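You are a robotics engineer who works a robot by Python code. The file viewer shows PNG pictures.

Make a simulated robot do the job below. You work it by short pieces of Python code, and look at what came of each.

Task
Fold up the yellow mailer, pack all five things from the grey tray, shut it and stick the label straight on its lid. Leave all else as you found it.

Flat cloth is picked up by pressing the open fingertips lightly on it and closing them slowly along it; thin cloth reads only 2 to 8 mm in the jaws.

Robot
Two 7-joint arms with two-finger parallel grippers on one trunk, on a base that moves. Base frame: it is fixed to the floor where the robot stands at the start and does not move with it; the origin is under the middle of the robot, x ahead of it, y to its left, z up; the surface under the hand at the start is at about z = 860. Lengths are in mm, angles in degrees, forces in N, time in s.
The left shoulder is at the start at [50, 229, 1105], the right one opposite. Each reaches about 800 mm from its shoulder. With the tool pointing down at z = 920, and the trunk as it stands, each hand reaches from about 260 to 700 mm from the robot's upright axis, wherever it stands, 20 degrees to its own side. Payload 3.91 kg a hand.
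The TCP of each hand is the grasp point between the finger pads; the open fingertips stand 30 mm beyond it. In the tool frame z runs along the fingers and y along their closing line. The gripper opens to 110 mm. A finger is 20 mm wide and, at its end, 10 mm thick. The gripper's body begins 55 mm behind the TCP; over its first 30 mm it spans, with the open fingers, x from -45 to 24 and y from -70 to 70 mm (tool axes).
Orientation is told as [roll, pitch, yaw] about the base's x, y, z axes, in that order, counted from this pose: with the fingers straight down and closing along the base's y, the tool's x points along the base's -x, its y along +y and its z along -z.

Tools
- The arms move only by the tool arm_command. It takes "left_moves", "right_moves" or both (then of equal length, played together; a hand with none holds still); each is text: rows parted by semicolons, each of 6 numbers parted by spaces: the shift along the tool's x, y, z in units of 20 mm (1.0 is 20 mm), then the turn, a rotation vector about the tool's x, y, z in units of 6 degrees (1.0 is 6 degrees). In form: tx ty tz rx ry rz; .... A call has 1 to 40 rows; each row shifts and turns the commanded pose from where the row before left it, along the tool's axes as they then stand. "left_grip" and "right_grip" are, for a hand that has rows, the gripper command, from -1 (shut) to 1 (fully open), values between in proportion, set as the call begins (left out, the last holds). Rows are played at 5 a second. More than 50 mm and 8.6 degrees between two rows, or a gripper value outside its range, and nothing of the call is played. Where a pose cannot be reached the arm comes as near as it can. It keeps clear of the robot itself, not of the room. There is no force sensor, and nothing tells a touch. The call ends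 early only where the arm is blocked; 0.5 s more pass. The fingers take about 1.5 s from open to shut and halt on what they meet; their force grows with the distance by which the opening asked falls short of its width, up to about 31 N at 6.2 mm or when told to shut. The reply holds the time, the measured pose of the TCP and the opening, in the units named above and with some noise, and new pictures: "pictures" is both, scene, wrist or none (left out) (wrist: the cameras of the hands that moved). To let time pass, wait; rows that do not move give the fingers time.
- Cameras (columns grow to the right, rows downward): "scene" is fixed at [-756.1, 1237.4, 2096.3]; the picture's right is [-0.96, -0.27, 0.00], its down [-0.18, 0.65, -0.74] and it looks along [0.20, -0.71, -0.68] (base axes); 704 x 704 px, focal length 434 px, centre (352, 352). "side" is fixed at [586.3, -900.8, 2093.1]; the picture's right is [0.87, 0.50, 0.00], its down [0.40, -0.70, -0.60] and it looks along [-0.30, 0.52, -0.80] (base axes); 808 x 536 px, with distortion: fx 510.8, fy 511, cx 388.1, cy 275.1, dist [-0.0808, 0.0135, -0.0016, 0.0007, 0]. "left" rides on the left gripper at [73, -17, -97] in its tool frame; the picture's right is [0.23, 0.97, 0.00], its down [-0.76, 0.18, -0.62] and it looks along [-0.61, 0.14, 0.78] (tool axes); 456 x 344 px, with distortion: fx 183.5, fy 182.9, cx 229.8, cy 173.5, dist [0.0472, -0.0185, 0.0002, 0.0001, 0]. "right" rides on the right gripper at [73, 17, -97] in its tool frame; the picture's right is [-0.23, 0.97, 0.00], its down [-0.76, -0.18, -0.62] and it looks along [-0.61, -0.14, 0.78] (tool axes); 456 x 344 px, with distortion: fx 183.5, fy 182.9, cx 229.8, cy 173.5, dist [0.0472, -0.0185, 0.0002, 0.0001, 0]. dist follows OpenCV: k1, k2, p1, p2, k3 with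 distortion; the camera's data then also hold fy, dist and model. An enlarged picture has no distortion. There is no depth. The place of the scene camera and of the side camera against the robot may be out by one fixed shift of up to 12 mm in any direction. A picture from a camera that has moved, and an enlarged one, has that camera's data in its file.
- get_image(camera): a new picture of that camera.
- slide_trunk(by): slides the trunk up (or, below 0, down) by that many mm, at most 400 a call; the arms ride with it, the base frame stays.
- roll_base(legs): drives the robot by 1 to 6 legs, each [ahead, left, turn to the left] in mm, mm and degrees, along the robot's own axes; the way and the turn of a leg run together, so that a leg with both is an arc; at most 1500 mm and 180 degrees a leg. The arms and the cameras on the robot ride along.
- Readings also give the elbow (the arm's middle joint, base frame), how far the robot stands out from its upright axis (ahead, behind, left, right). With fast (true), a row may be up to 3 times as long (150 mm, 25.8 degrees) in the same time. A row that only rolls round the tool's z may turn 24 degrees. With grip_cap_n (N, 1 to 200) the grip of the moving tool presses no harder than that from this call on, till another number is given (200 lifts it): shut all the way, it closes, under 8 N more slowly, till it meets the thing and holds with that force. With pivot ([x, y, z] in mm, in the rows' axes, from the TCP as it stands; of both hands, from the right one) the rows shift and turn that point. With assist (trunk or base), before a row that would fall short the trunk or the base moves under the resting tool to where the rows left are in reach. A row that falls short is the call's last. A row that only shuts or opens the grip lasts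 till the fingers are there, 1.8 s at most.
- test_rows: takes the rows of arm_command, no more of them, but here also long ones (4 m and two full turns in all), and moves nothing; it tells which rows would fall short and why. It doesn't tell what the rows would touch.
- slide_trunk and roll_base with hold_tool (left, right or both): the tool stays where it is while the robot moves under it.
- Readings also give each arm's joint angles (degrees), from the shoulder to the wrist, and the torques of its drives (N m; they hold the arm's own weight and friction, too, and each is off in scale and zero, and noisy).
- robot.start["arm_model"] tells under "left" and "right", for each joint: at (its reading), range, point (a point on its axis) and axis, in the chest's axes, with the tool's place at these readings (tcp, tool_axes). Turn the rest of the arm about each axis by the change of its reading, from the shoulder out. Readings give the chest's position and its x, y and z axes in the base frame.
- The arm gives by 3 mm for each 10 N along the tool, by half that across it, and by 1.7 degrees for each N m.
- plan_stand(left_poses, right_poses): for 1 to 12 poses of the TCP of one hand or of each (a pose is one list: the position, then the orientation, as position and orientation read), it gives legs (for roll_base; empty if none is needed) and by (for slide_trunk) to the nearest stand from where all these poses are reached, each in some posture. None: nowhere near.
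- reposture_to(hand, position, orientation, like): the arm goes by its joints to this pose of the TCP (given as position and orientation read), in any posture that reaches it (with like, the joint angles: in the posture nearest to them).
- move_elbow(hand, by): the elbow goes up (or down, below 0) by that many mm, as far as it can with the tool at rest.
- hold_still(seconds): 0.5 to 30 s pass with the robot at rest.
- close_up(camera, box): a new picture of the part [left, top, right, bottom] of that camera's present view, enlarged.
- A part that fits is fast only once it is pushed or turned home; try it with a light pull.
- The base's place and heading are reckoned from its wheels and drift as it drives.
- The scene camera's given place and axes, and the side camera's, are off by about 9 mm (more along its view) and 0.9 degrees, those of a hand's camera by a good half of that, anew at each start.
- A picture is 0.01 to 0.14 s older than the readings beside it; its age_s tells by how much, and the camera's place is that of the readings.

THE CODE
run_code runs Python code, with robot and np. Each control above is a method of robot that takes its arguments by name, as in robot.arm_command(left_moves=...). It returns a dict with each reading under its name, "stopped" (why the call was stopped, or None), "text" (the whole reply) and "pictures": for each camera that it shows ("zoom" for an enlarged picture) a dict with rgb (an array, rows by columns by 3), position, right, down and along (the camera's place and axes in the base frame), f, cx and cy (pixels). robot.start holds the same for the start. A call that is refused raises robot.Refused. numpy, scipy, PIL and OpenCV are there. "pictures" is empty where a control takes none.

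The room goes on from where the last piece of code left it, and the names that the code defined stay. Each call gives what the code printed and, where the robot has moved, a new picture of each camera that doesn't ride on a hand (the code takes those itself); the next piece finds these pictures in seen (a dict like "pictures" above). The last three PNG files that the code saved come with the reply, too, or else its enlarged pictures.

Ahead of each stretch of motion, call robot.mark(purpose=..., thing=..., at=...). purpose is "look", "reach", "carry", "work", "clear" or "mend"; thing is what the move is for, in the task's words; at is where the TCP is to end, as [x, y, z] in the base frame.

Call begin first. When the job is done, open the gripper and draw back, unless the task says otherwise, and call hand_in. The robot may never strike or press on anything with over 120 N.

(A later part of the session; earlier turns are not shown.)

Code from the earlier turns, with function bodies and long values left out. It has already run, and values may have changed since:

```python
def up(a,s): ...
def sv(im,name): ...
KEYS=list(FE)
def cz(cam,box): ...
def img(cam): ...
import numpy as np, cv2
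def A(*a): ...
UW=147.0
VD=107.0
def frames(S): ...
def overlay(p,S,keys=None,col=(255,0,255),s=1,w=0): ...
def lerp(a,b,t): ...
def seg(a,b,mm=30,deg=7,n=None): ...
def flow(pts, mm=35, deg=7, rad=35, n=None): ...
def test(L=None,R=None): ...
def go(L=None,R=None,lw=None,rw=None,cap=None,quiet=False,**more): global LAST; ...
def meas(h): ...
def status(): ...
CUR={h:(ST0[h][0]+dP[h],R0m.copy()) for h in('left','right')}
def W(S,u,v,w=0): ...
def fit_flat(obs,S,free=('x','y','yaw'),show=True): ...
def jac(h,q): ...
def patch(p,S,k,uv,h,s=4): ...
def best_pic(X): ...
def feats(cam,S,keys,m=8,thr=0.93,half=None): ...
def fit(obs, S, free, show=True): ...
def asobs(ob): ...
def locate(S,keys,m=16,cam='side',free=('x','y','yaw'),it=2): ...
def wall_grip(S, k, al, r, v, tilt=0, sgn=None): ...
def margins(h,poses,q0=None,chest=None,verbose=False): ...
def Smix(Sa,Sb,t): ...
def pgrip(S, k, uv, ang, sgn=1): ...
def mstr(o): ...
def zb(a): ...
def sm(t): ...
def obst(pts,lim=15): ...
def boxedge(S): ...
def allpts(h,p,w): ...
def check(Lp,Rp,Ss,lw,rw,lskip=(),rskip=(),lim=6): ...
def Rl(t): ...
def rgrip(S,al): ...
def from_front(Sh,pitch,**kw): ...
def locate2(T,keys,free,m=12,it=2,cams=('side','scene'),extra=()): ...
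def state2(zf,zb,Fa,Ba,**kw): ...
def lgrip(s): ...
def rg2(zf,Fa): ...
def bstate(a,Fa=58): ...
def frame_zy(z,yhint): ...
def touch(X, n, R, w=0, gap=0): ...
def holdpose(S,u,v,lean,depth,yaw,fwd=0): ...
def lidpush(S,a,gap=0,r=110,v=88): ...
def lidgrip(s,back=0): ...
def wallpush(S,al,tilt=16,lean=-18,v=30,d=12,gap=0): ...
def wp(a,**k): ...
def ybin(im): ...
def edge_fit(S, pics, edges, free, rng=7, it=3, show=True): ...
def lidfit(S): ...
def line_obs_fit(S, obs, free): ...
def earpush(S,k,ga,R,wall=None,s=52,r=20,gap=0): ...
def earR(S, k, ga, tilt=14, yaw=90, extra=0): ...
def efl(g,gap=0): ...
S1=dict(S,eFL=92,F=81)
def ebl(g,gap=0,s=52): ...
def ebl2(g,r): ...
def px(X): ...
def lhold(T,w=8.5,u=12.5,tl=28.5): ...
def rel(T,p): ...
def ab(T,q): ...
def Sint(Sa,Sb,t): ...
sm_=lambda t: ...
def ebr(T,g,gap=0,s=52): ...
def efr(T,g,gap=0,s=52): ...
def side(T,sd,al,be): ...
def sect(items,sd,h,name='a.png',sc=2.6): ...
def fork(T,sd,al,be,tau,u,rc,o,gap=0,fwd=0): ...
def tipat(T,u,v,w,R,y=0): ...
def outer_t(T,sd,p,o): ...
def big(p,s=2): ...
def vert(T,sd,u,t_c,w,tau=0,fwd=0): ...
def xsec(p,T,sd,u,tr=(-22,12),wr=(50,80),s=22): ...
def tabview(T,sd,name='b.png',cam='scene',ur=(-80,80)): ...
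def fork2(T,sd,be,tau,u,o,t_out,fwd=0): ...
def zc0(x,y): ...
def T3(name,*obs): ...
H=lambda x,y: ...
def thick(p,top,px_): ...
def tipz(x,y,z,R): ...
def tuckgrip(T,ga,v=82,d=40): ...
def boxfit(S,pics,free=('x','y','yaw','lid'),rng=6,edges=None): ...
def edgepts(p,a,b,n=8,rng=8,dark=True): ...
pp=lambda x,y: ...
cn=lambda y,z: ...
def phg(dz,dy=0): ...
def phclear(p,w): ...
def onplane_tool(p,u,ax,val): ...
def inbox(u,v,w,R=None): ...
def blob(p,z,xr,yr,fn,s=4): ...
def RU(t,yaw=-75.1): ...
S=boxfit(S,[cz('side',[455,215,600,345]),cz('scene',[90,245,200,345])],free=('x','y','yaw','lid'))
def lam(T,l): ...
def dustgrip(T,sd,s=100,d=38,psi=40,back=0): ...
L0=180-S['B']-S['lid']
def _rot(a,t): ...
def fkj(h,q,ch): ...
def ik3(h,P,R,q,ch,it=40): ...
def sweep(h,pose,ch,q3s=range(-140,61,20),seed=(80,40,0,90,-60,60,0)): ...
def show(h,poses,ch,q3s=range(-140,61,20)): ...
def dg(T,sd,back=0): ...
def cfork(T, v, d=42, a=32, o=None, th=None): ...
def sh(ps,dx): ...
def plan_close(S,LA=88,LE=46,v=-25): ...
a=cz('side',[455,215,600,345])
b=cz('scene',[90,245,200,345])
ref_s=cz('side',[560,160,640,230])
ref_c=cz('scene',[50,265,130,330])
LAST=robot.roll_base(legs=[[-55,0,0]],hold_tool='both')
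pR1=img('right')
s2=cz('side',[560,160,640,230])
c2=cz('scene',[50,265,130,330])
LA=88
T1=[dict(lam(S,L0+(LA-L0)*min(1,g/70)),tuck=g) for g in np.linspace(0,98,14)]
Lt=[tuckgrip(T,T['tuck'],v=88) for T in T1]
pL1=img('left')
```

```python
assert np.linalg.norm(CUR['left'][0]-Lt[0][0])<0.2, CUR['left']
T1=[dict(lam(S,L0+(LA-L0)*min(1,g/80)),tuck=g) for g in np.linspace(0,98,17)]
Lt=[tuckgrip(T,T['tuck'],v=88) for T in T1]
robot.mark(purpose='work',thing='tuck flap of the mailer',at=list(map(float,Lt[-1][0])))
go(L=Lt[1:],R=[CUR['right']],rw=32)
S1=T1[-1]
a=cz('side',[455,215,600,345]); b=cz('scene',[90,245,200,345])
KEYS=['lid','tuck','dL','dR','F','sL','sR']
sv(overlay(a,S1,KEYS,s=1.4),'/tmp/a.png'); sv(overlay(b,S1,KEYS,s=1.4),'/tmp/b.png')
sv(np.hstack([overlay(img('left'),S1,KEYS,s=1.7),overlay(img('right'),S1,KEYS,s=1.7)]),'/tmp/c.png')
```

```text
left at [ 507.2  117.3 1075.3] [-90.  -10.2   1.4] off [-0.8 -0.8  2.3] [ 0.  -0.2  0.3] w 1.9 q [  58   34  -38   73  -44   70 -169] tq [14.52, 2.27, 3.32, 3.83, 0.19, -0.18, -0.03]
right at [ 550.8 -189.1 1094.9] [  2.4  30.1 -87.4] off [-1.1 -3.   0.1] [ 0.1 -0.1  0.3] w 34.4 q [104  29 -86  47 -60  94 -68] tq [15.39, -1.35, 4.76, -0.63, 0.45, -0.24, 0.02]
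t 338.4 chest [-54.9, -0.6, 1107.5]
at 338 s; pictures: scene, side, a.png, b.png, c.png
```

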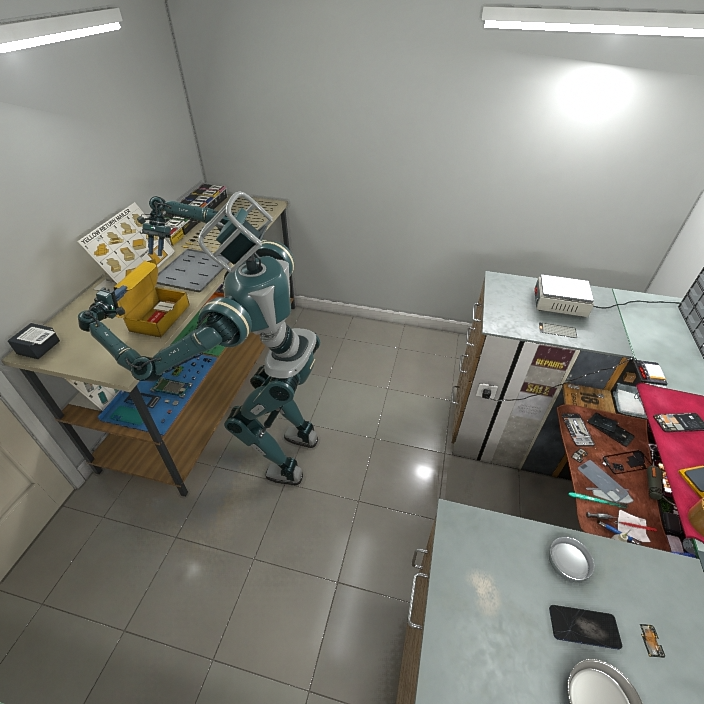

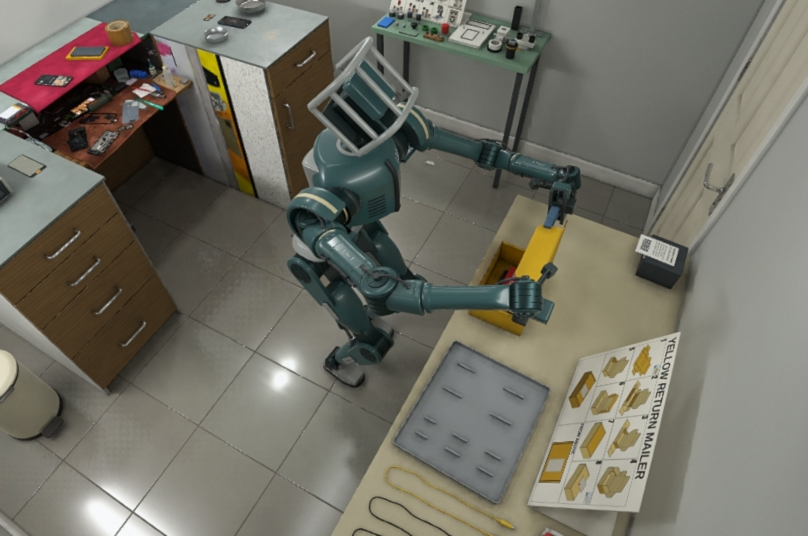

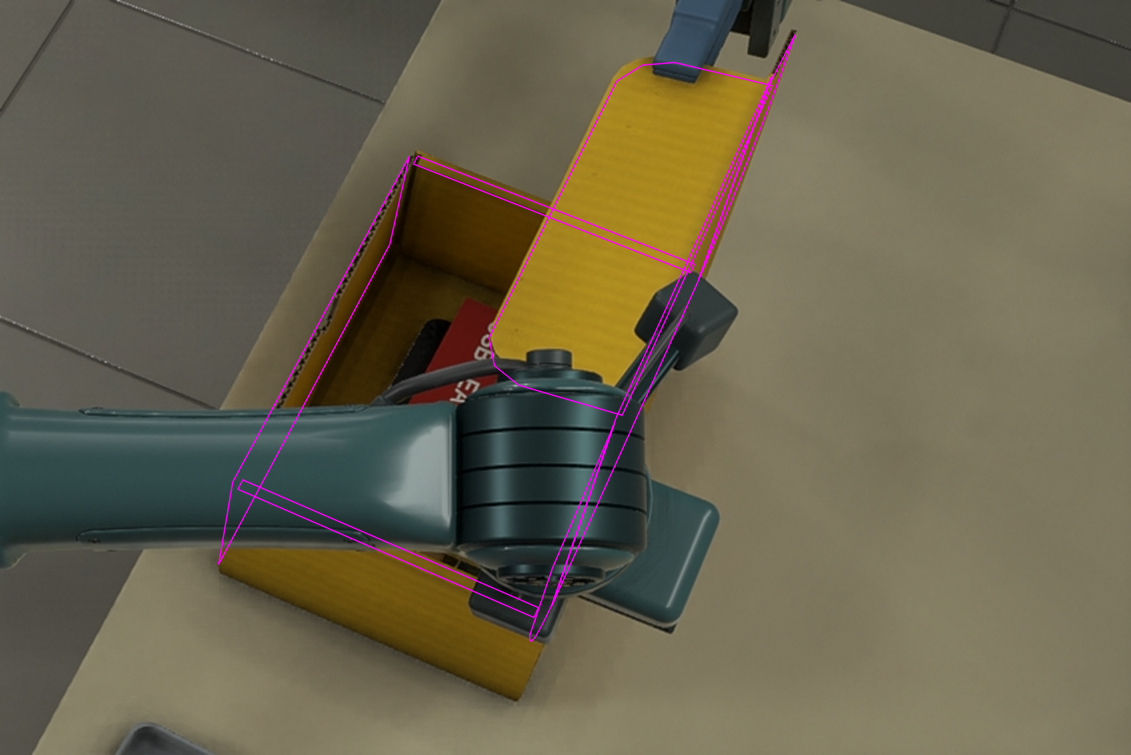

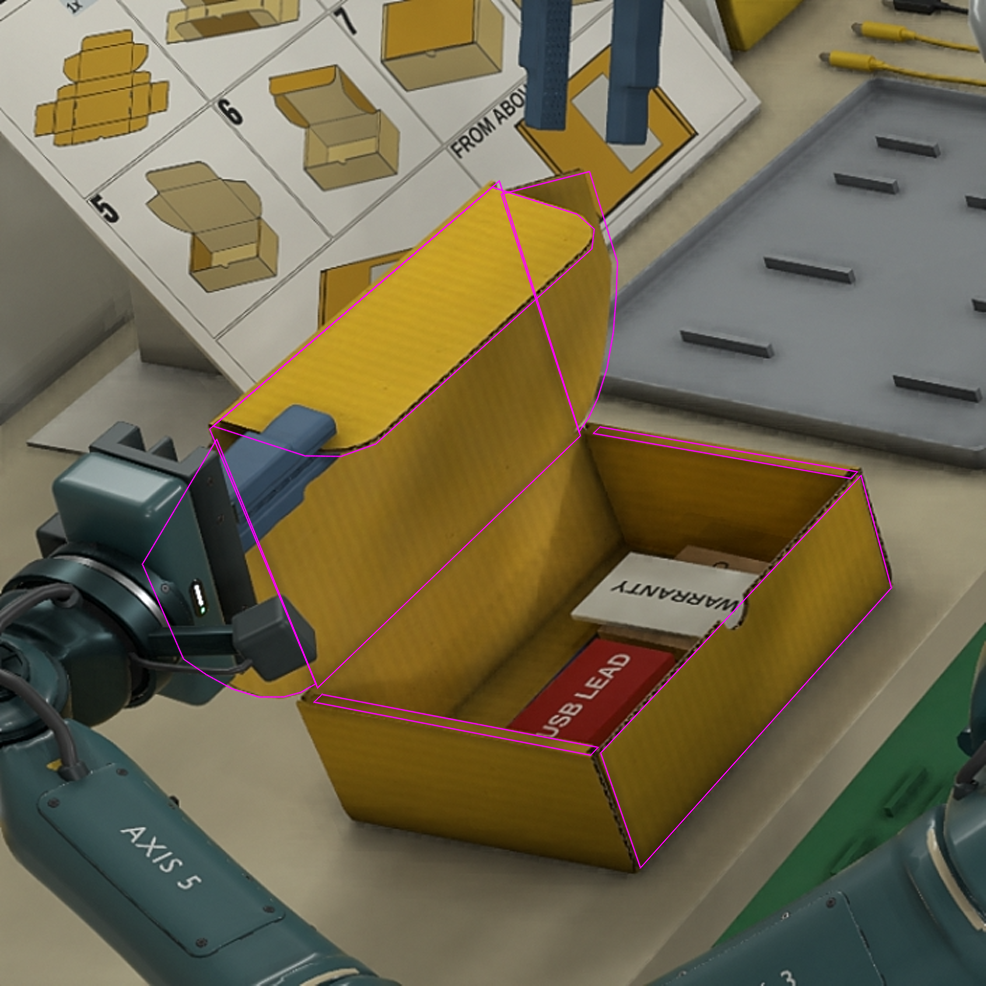

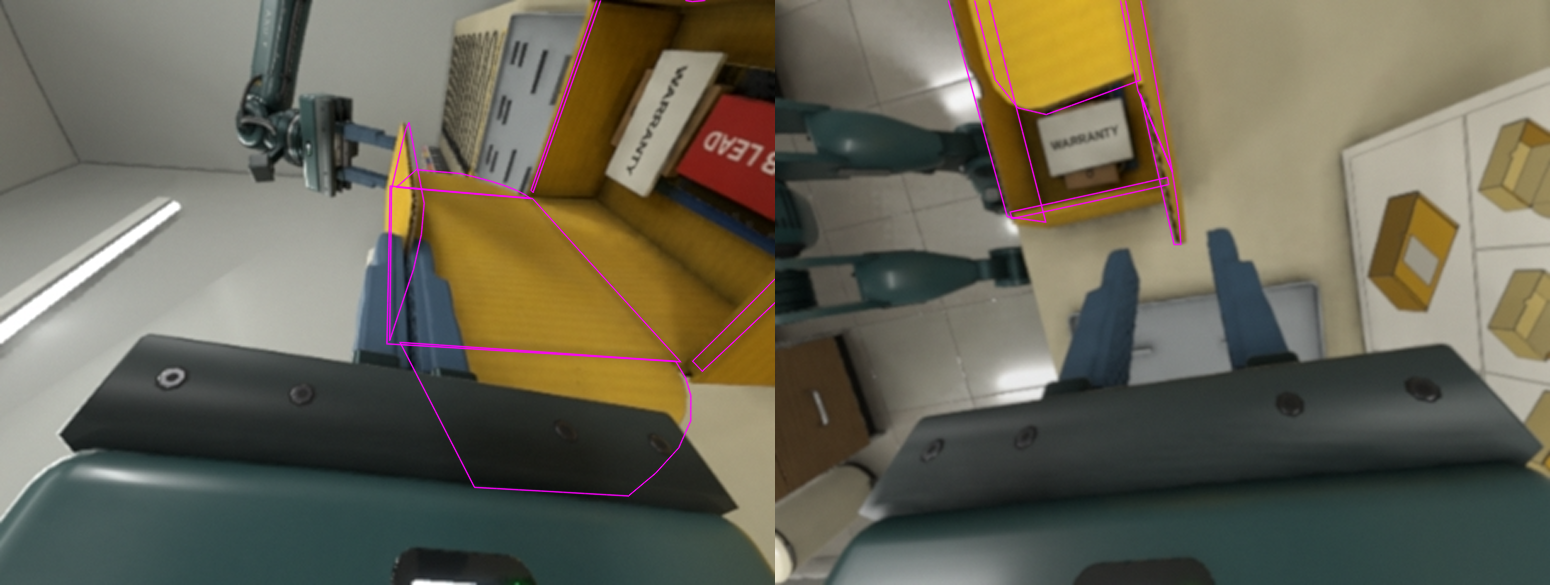

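```python
BE=[('oR',3,0),('oL',3,0),('oR',2,3),('oR',0,1),('oL',0,1),('oL',2,3),('B',0,1),('F',0,1),('F',2,3)]
DE=[('dR',6,7),('dR',7,8),('dL',6,7),('dL',7,8),('dR',4,5),('dR',5,6),('dL',4,5),('dL',3,4),('lid',2,3)]
pr=img('right'); pl_=img('left')
Sa=edge_fit(S1,[a,b],BE+DE,('x','y','yaw','lid'),rng=6)
Sb=edge_fit(S1,[pr,pl_],BE+DE,('x','y','yaw','lid'),rng=7)
Sc=edge_fit(S1,[a,b,pr,pl_],BE+DE,('x','y','yaw','lid'),rng=6)
print(S1['lid'])
sv(overlay(b,Sc,KEYS,s=1.4),'/tmp/b.png'); sv(overlay(cz('right',[150,0,330,200]),Sc,KEYS,s=2),'/tmp/c.png')
```

```text
{'x': 477.0, 'y': -1.1, 'yaw': 2.0, 'lid': 6.0} n 97 rms 1.63
{'x': 478.3, 'y': -2.4, 'yaw': 1.8, 'lid': 7.7} n 57 rms 1.72
{'x': 477.4, 'y': -1.5, 'yaw': 2.0, 'lid': 6.7} n 149 rms 1.86
5.078954687723424
at 338 s; pictures: b.png, c.png
```

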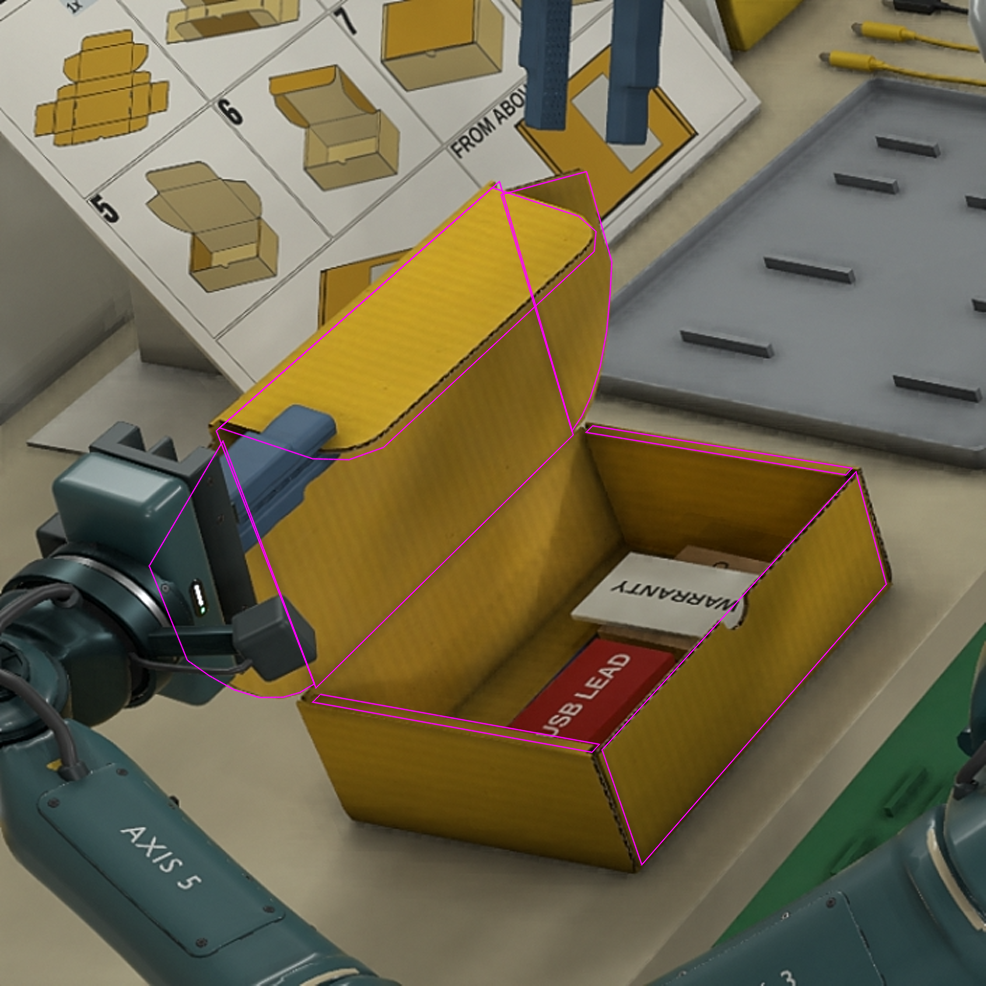

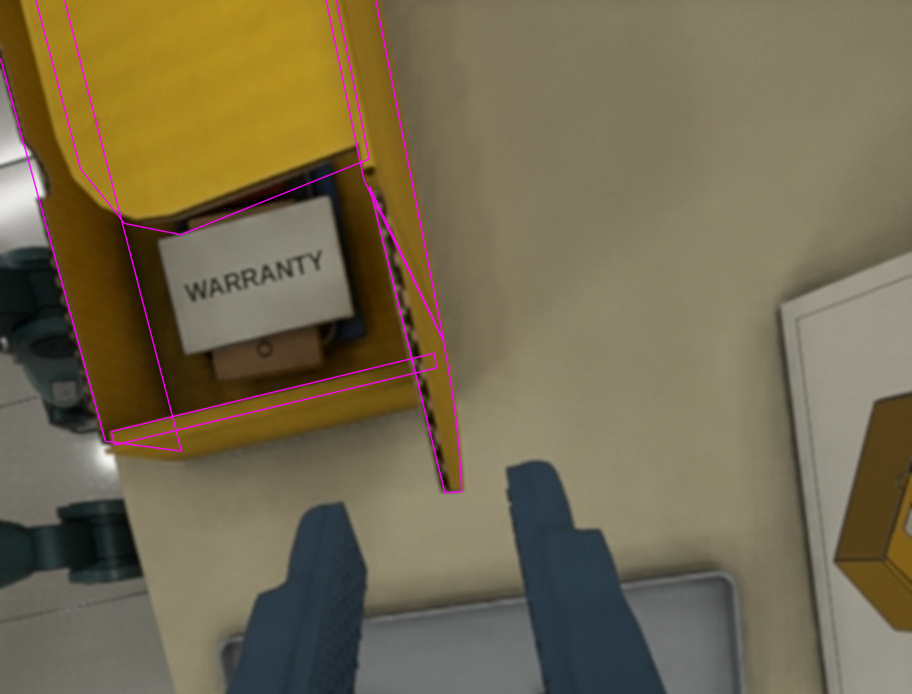

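```python
S2=dict(S1,x=477.3,y=-1.0,yaw=1.8,lid=6.2)
OFR=A(-0.8,-2.5,0.3)
def off(p,o): return (p[0]-o,p[1])
g=off(dg(S2,-1),OFR)
robot.mark(purpose='reach',thing='right dust flap of the mailer',at=list(map(float,g[0])))
go(R=seg(CUR['right'],g,mm=16),rw=24,quiet=True)
go(R=[g],rw=0,cap=25)
b=cz('scene',[90,245,200,345]); sv(overlay(b,S2,KEYS,s=1.4),'/tmp/b.png')
sv(np.hstack([overlay(img('left'),S2,KEYS,s=1.7),overlay(img('right'),S2,KEYS,s=1.7)]),'/tmp/c.png')
TA=dict(S1,tuck=48); TB=dict(S2,tuck=48); preL=dg(TB,1,42)
back=[tuckgrip(S1,g_,v=88) for g_ in (98,90,80,70,60,52)]
Ll=flow(back+[tuckgrip(S1,42,v=148),(preL[0]+A(-6,10,8),lerp(tuckgrip(S1,42),preL,0.8)[1]),preL],mm=30,deg=7.5,rad=25)
print(len(Ll)); check(Ll[5:],[g],TB,30,3,rskip=('dR',)); test(L=Ll)
```

```text
left at [ 507.2  117.2 1075.2] [-90.  -10.1   1.5] off [-0.8 -0.9  2.2] [ 0.  -0.1  0.4] w 1.9 q [  58   34  -38   73  -44   70 -169] tq [14.69, 2.82, 2.89, 4.16, 0.27, -0.34, 0.04]
right at [ 555.  -166.1 1057.6] [  3.3  29.9 -86.3] off [-1.2 -4.  -0.4] [-0.1  0.3  0.3] w 2.3 q [100  28 -86  51 -62  88 -67] tq [16.07, -1.35, 5.42, -0.79, 0.57, -0.38, 0.01]
t 340.9 chest [-54.9, -0.6, 1107.5]
18
every row is in reach
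at 341 s; pictures: scene, side, b.png, c.png
```

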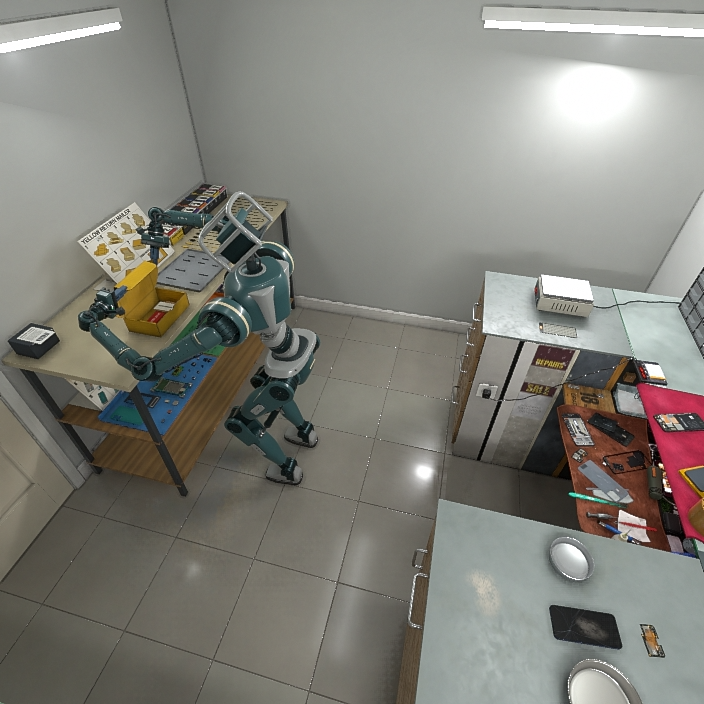

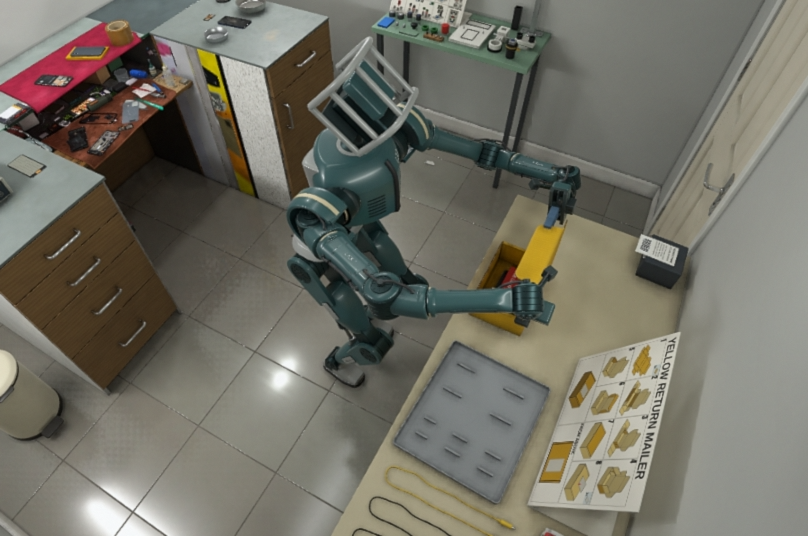

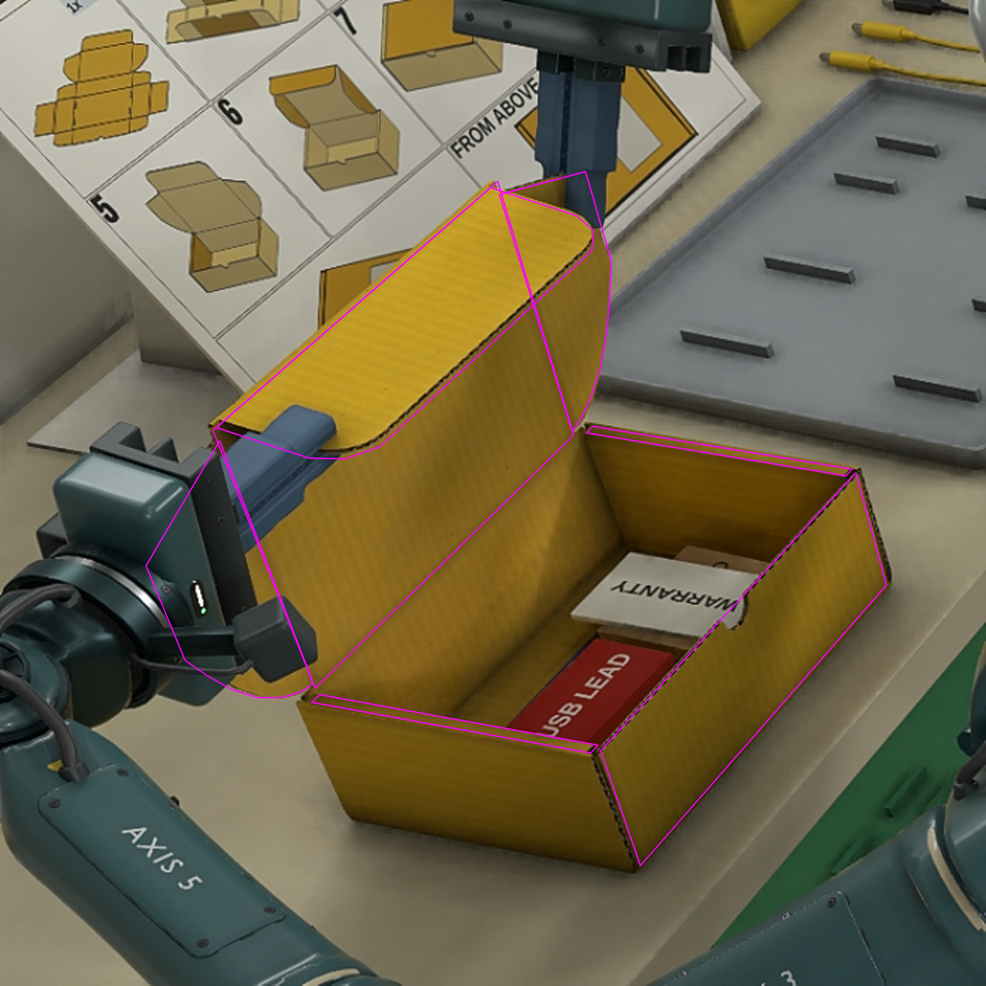

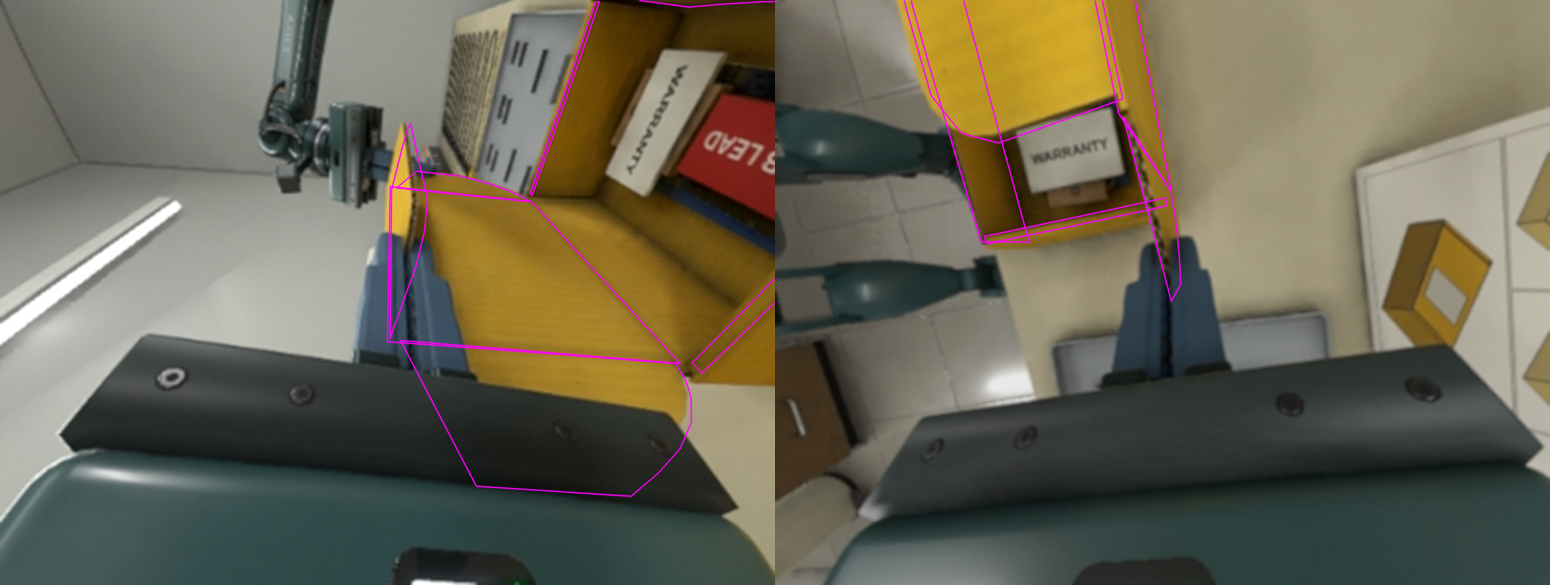

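```python
robot.mark(purpose='reach',thing='left dust flap of the mailer',at=list(map(float,dg(TB,1)[0])))
go(L=Ll,lw=28)
a=cz('side',[455,215,600,345]); b=cz('scene',[90,245,200,345]); pr=img('right'); pl_=img('left')
TEg=[('tuck',4,5),('tuck',1,2),('tuck',7,0),('tuck',2,3),('tuck',6,7)]
Sa=edge_fit(TB,[a,b],BE+DE+TEg,('x','y','yaw','lid','tuck'),rng=7)
Sb=edge_fit(TB,[pr,pl_],BE+DE+TEg,('x','y','yaw','lid','tuck'),rng=7)
Sc=edge_fit(TB,[a,b,pr,pl_],BE+DE+TEg,('x','y','yaw','lid','tuck'),rng=7)
sv(overlay(a,Sc,KEYS,s=1.4),'/tmp/a.png');sv(overlay(b,Sc,KEYS,s=1.4),'/tmp/b.png')
sv(np.hstack([overlay(pl_,Sc,KEYS,s=1.7),overlay(pr,Sc,KEYS,s=1.7)]),'/tmp/c.png')
```

```text
left at [ 543.5  188.  1094.8] [-3.3 30.3 90.3] off [ 1.2 -0.1  0.2] [-0.3  0.3  0.1] w 27.8 q [100  32 -77  55 -67  93 -60] tq [17.86, -0.05, 4.28, 2.04, 0.56, -0.39, 0.13]
right at [ 555.2 -165.8 1057.6] [  3.4  29.9 -86.4] off [-1.  -3.7 -0.4] [-0.1  0.2  0.1] w 2.3 q [100  28 -86  51 -62  88 -67] tq [15.25, -0.63, 5.26, -0.52, 0.54, -0.32, -0.06]
t 345.0 chest [-54.4, -0.5, 1106.7]
{'x': 477.1, 'y': -1.2, 'yaw': 2.2, 'lid': 5.8, 'tuck': 57.4} n 91 rms 1.6
{'x': 477.5, 'y': -2.1, 'yaw': 2.5, 'lid': 7.5, 'tuck': 47.6} n 71 rms 1.69
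{'x': 477.5, 'y': -1.9, 'yaw': 2.4, 'lid': 6.3, 'tuck': 53.6} n 161 rms 1.96
at 345 s; pictures: scene, side, a.png, b.png, c.png
```

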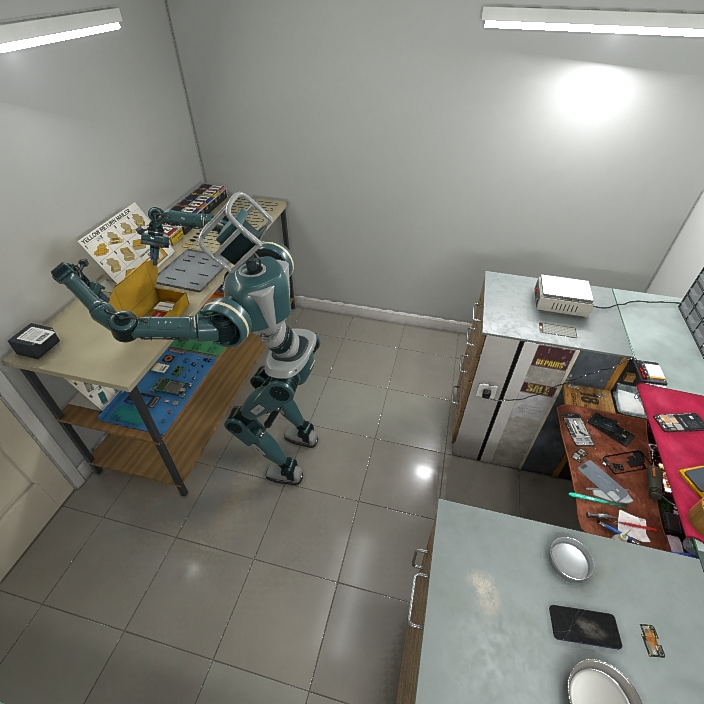

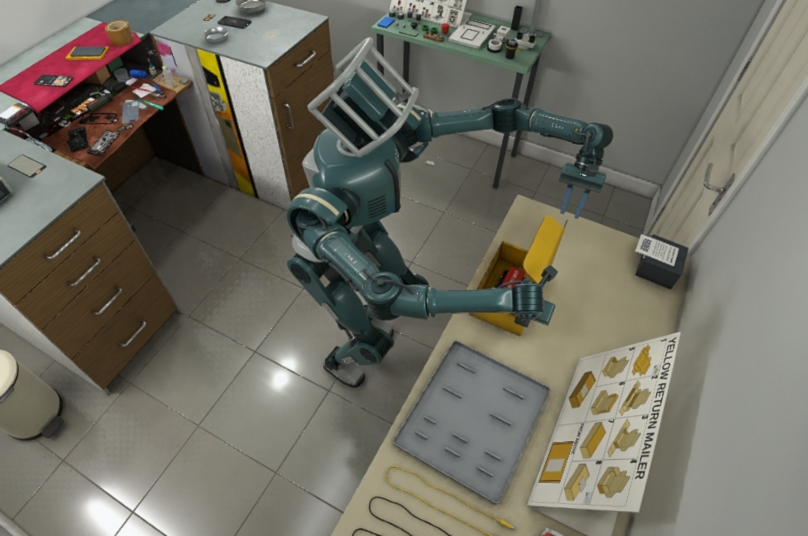

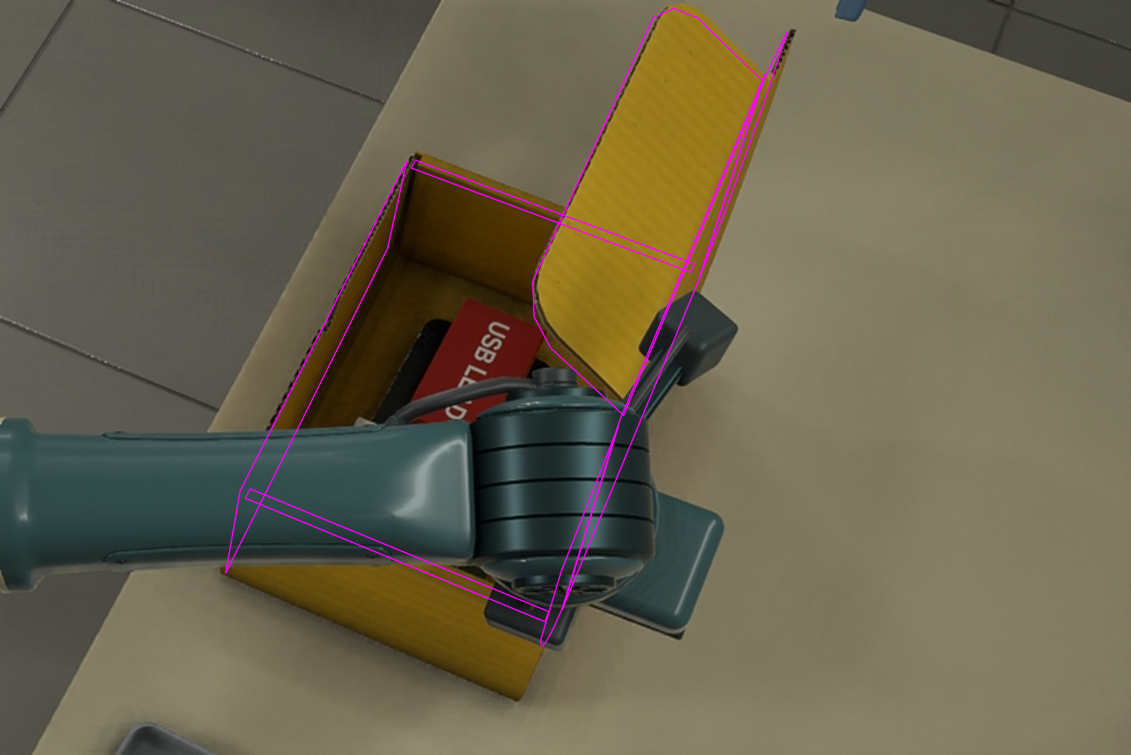

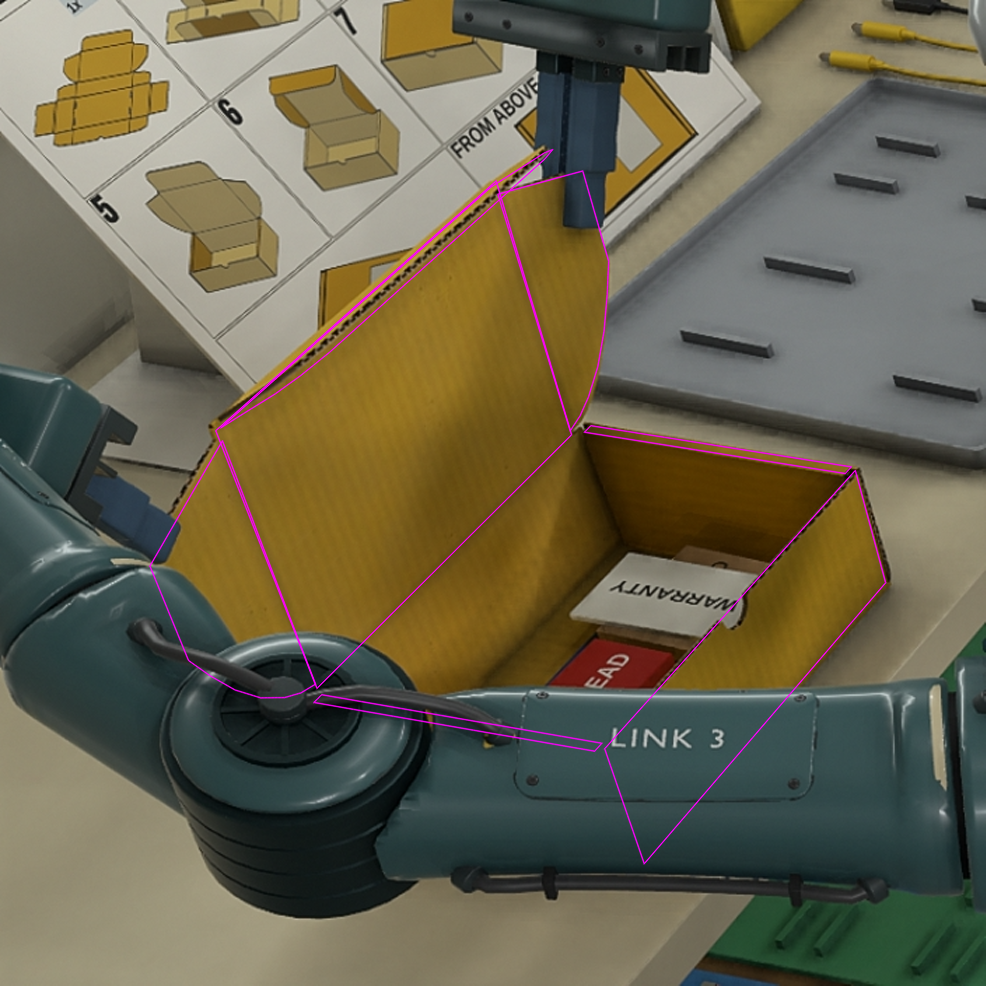

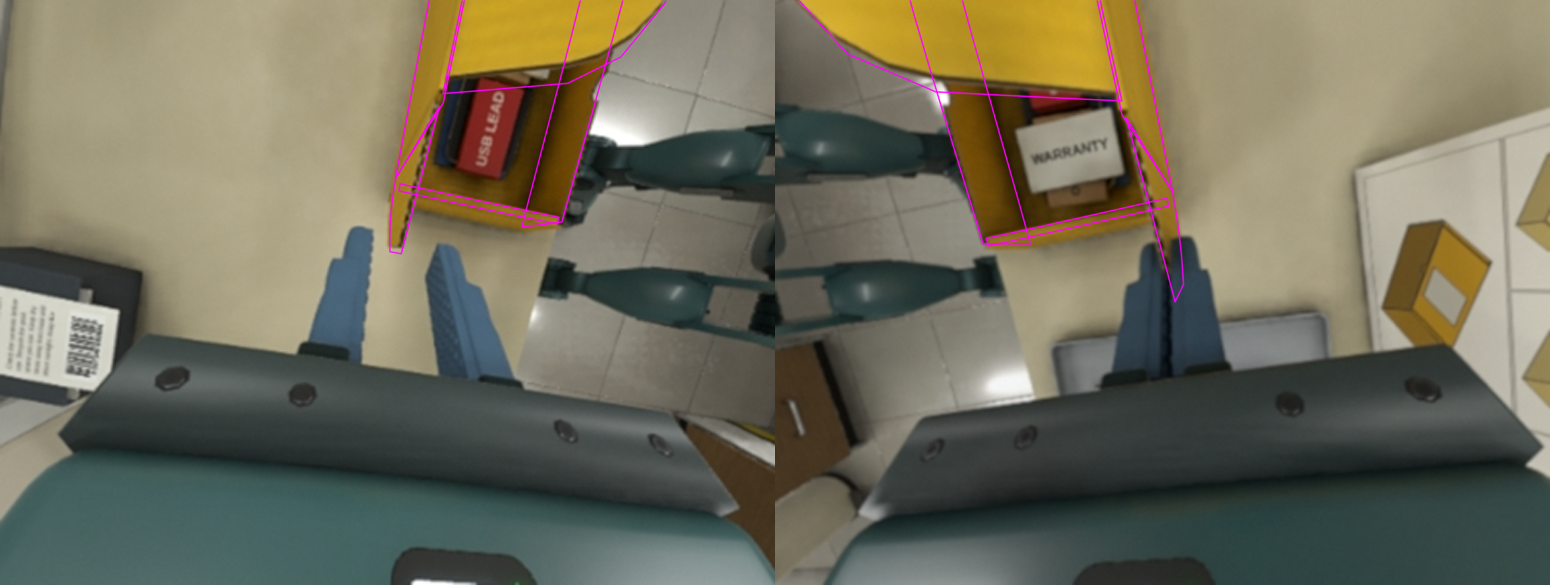

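```python
S2=dict(S2,yaw=2.0,y=-1.2,tuck=53,lid=6.1)
OFL=A(0.8,0,0.3)
g=off(dg(S2,1),OFL)
go(L=seg(CUR['left'],g,mm=16),lw=24,quiet=True)
go(L=[g],lw=0,cap=25)
for h,sd in (('left',1),('right',-1)):
    k='dL' if sd>0 else 'dR'; Rk,tk=frames(S2)[k]; P,R=meas(h); print(h,((P+R[:,2]*30-tk)@Rk-A(UW,sd*VD,-1.5)).round(1))
sv(np.hstack([overlay(img('left'),S2,KEYS,s=1.7),overlay(img('right'),S2,KEYS,s=1.7)]),'/tmp/c.png')
LA2=180-S2['B']-S2['lid']
def foldpath(S2,l0,l1=76,n=15,top=97):
    return [dict(lam(S2,l0+(l1-l0)*t**2),dL=top*t,dR=top*t) for t in np.linspace(0,1,n+1)[1:]]
Tf=foldpath(S2,LA2,78); Tl=[dict(lam(S2,l),dL=97,dR=97) for l in np.linspace(78,46,9)[1:]]
def relpose(T,T0,h,k):
    R0,t0=frames(T0)[k]; R1,t1=frames(T)[k]; P,R=meas0[h]; o=OF[h]
    return (R1@((P-t0)@R0)+t1-o,R1@R0.T@CUR0[h][1])
meas0={h:meas(h) for h in CUR}; CUR0=dict(CUR); OF={h:meas0[h][0]-CUR[h][0] for h in CUR}; print(OF)
S2=dict(S2,dL=0,dR=0)
Lf=[relpose(T,S2,'left','dL') for T in Tf+Tl]; Rf=[relpose(T,S2,'right','dR') for T in Tf+Tl]
test(Lf,Rf)
```

```text
left at [ 545.7  166.3 1056. ] [-3.3 30.3 90.3] off [ 1.9 -1.  -2. ] [-0.3  0.2 -0.1] w 2.0 q [ 97  32 -80  59 -68  87 -59] tq [18.21, -1.05, 4.29, 1.57, 0.59, -0.2, 0.02]
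right at [ 555.2 -165.8 1057.6] [  3.4  29.9 -86.4] off [-1.  -3.7 -0.4] [-0.1  0.2  0.1] w 2.3 q [100  28 -86  51 -62  88 -67] tq [15.51, -0.39, 5.25, -0.49, 0.42, -0.29, -0.01]
t 347.3 chest [-54.9, -0.3, 1109.8]
left [98.7 42.9 -0.9]
right [100.3 -45.2   1.1]
{'left': array([ 1.92, -0.95, -2.  ]), 'right': array([-0.98, -3.67, -0.39])}
every row is in reach
at 347 s; pictures: scene, side, c.png
```

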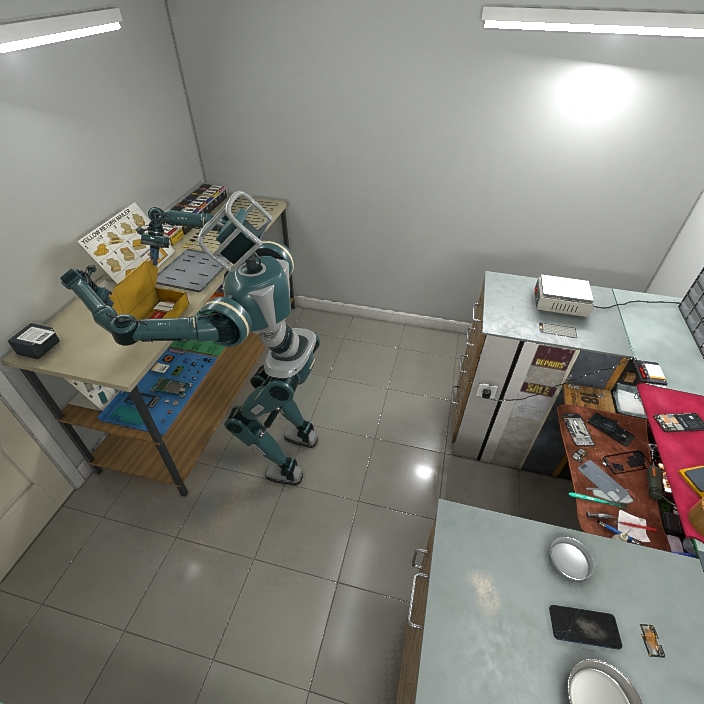

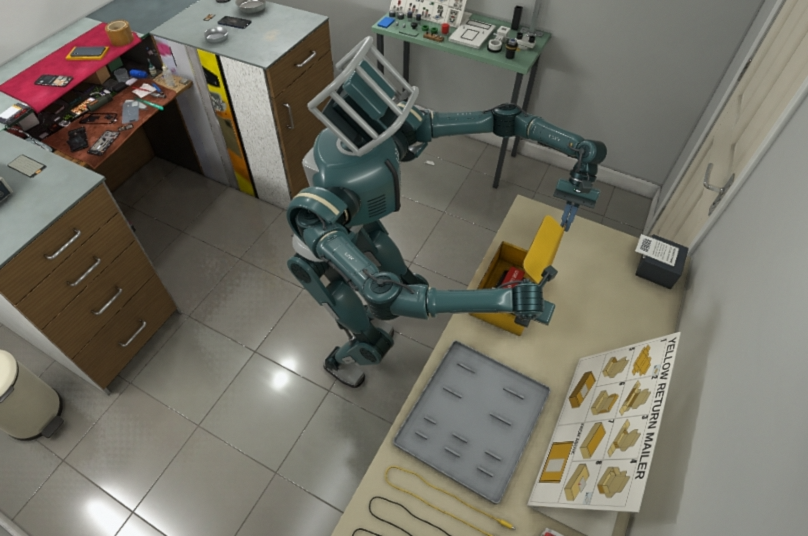

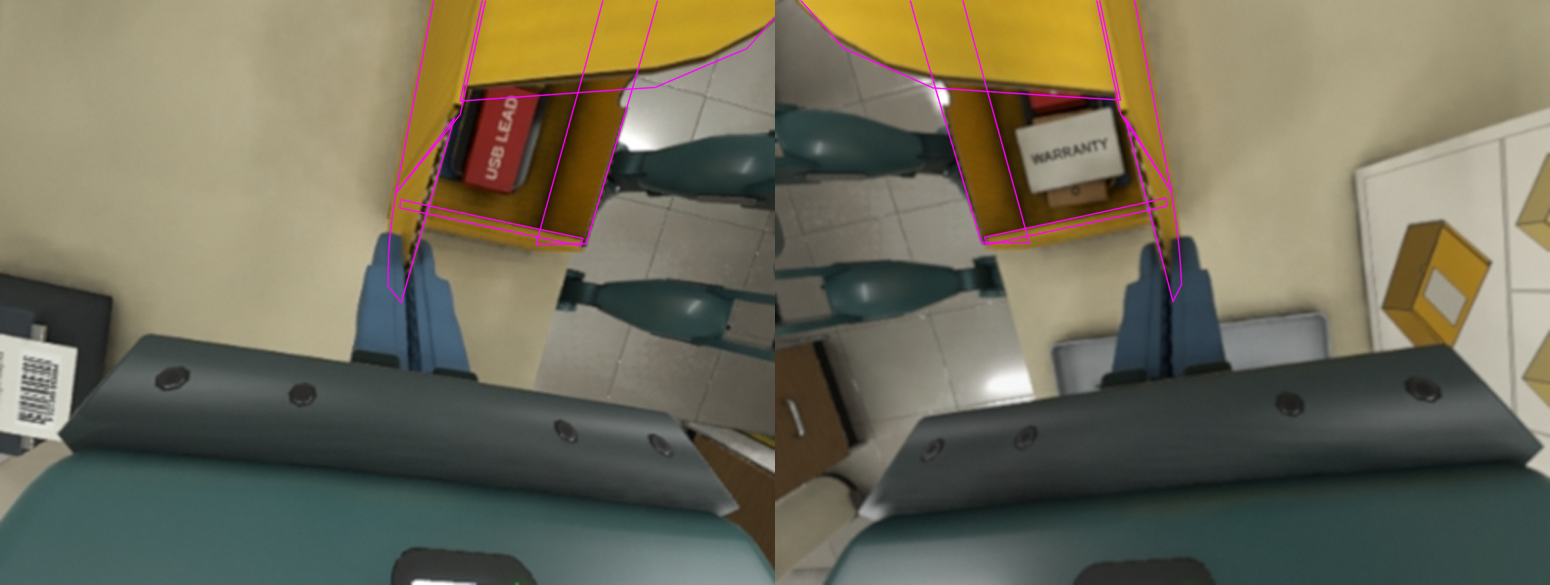

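```python
S2=dict(S2,yaw=1.62)
OT={'left':A(0.6,-0.3,0.3),'right':A(-0.8,-2.6,0.5)}
def relpose(T,T0,h,k,t=1):
    R0,t0=frames(T0)[k]; R1,t1=frames(T)[k]; P,R=meas0[h]; o=OF[h]+(OT[h]-OF[h])*t
    return (R1@((P-t0)@R0)+t1-o,R1@R0.T@CUR0[h][1])
Tf=foldpath(S2,LA2,78,n=16,top=98)
Lf=[relpose(T,S2,'left','dL',min(1,(i+1)/6)) for i,T in enumerate(Tf)]; Rf=[relpose(T,S2,'right','dR',min(1,(i+1)/6)) for i,T in enumerate(Tf)]
robot.mark(purpose='work',thing='dust flaps of the mailer',at=list(map(float,Rf[-1][0])))
go(Lf,Rf)
T=Tf[-1]
a=cz('side',[455,215,600,345]); b=cz('scene',[90,245,200,345]); pr=img('right'); pl_=img('left')
sv(overlay(a,T,KEYS,s=1.4),'/tmp/a.png');sv(overlay(b,T,KEYS,s=1.4),'/tmp/b.png')
sv(np.hstack([up(pl_['rgb'],1.7),up(pr['rgb'],1.7)]),'/tmp/c.png')
```

```text
left at [ 471.2   97.4 1041.1] [   2.6   42.5 -168.4] off [ 0.  -0.3 -0. ] [-0.1 -0.7  0. ] w 2.0 q [ 106   31  -94  109 -118   87   90] tq [13.07, 0.53, 4.0, 0.22, -0.08, 0.26, 0.2]
right at [ 474.7 -102.3 1041.3] [ -2.1  42.2 173.1] off [-1.9 -4.9 -0.9] [-0.  -0.3  0.6] w 2.3 q [ 114   31 -104  109 -114   76   88] tq [10.52, -1.48, 5.76, -2.06, 0.0, -0.24, 0.07]
t 351.7 chest [-55.0, -0.2, 1106.7]
at 352 s; pictures: scene, side, a.png, b.png, c.png
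```

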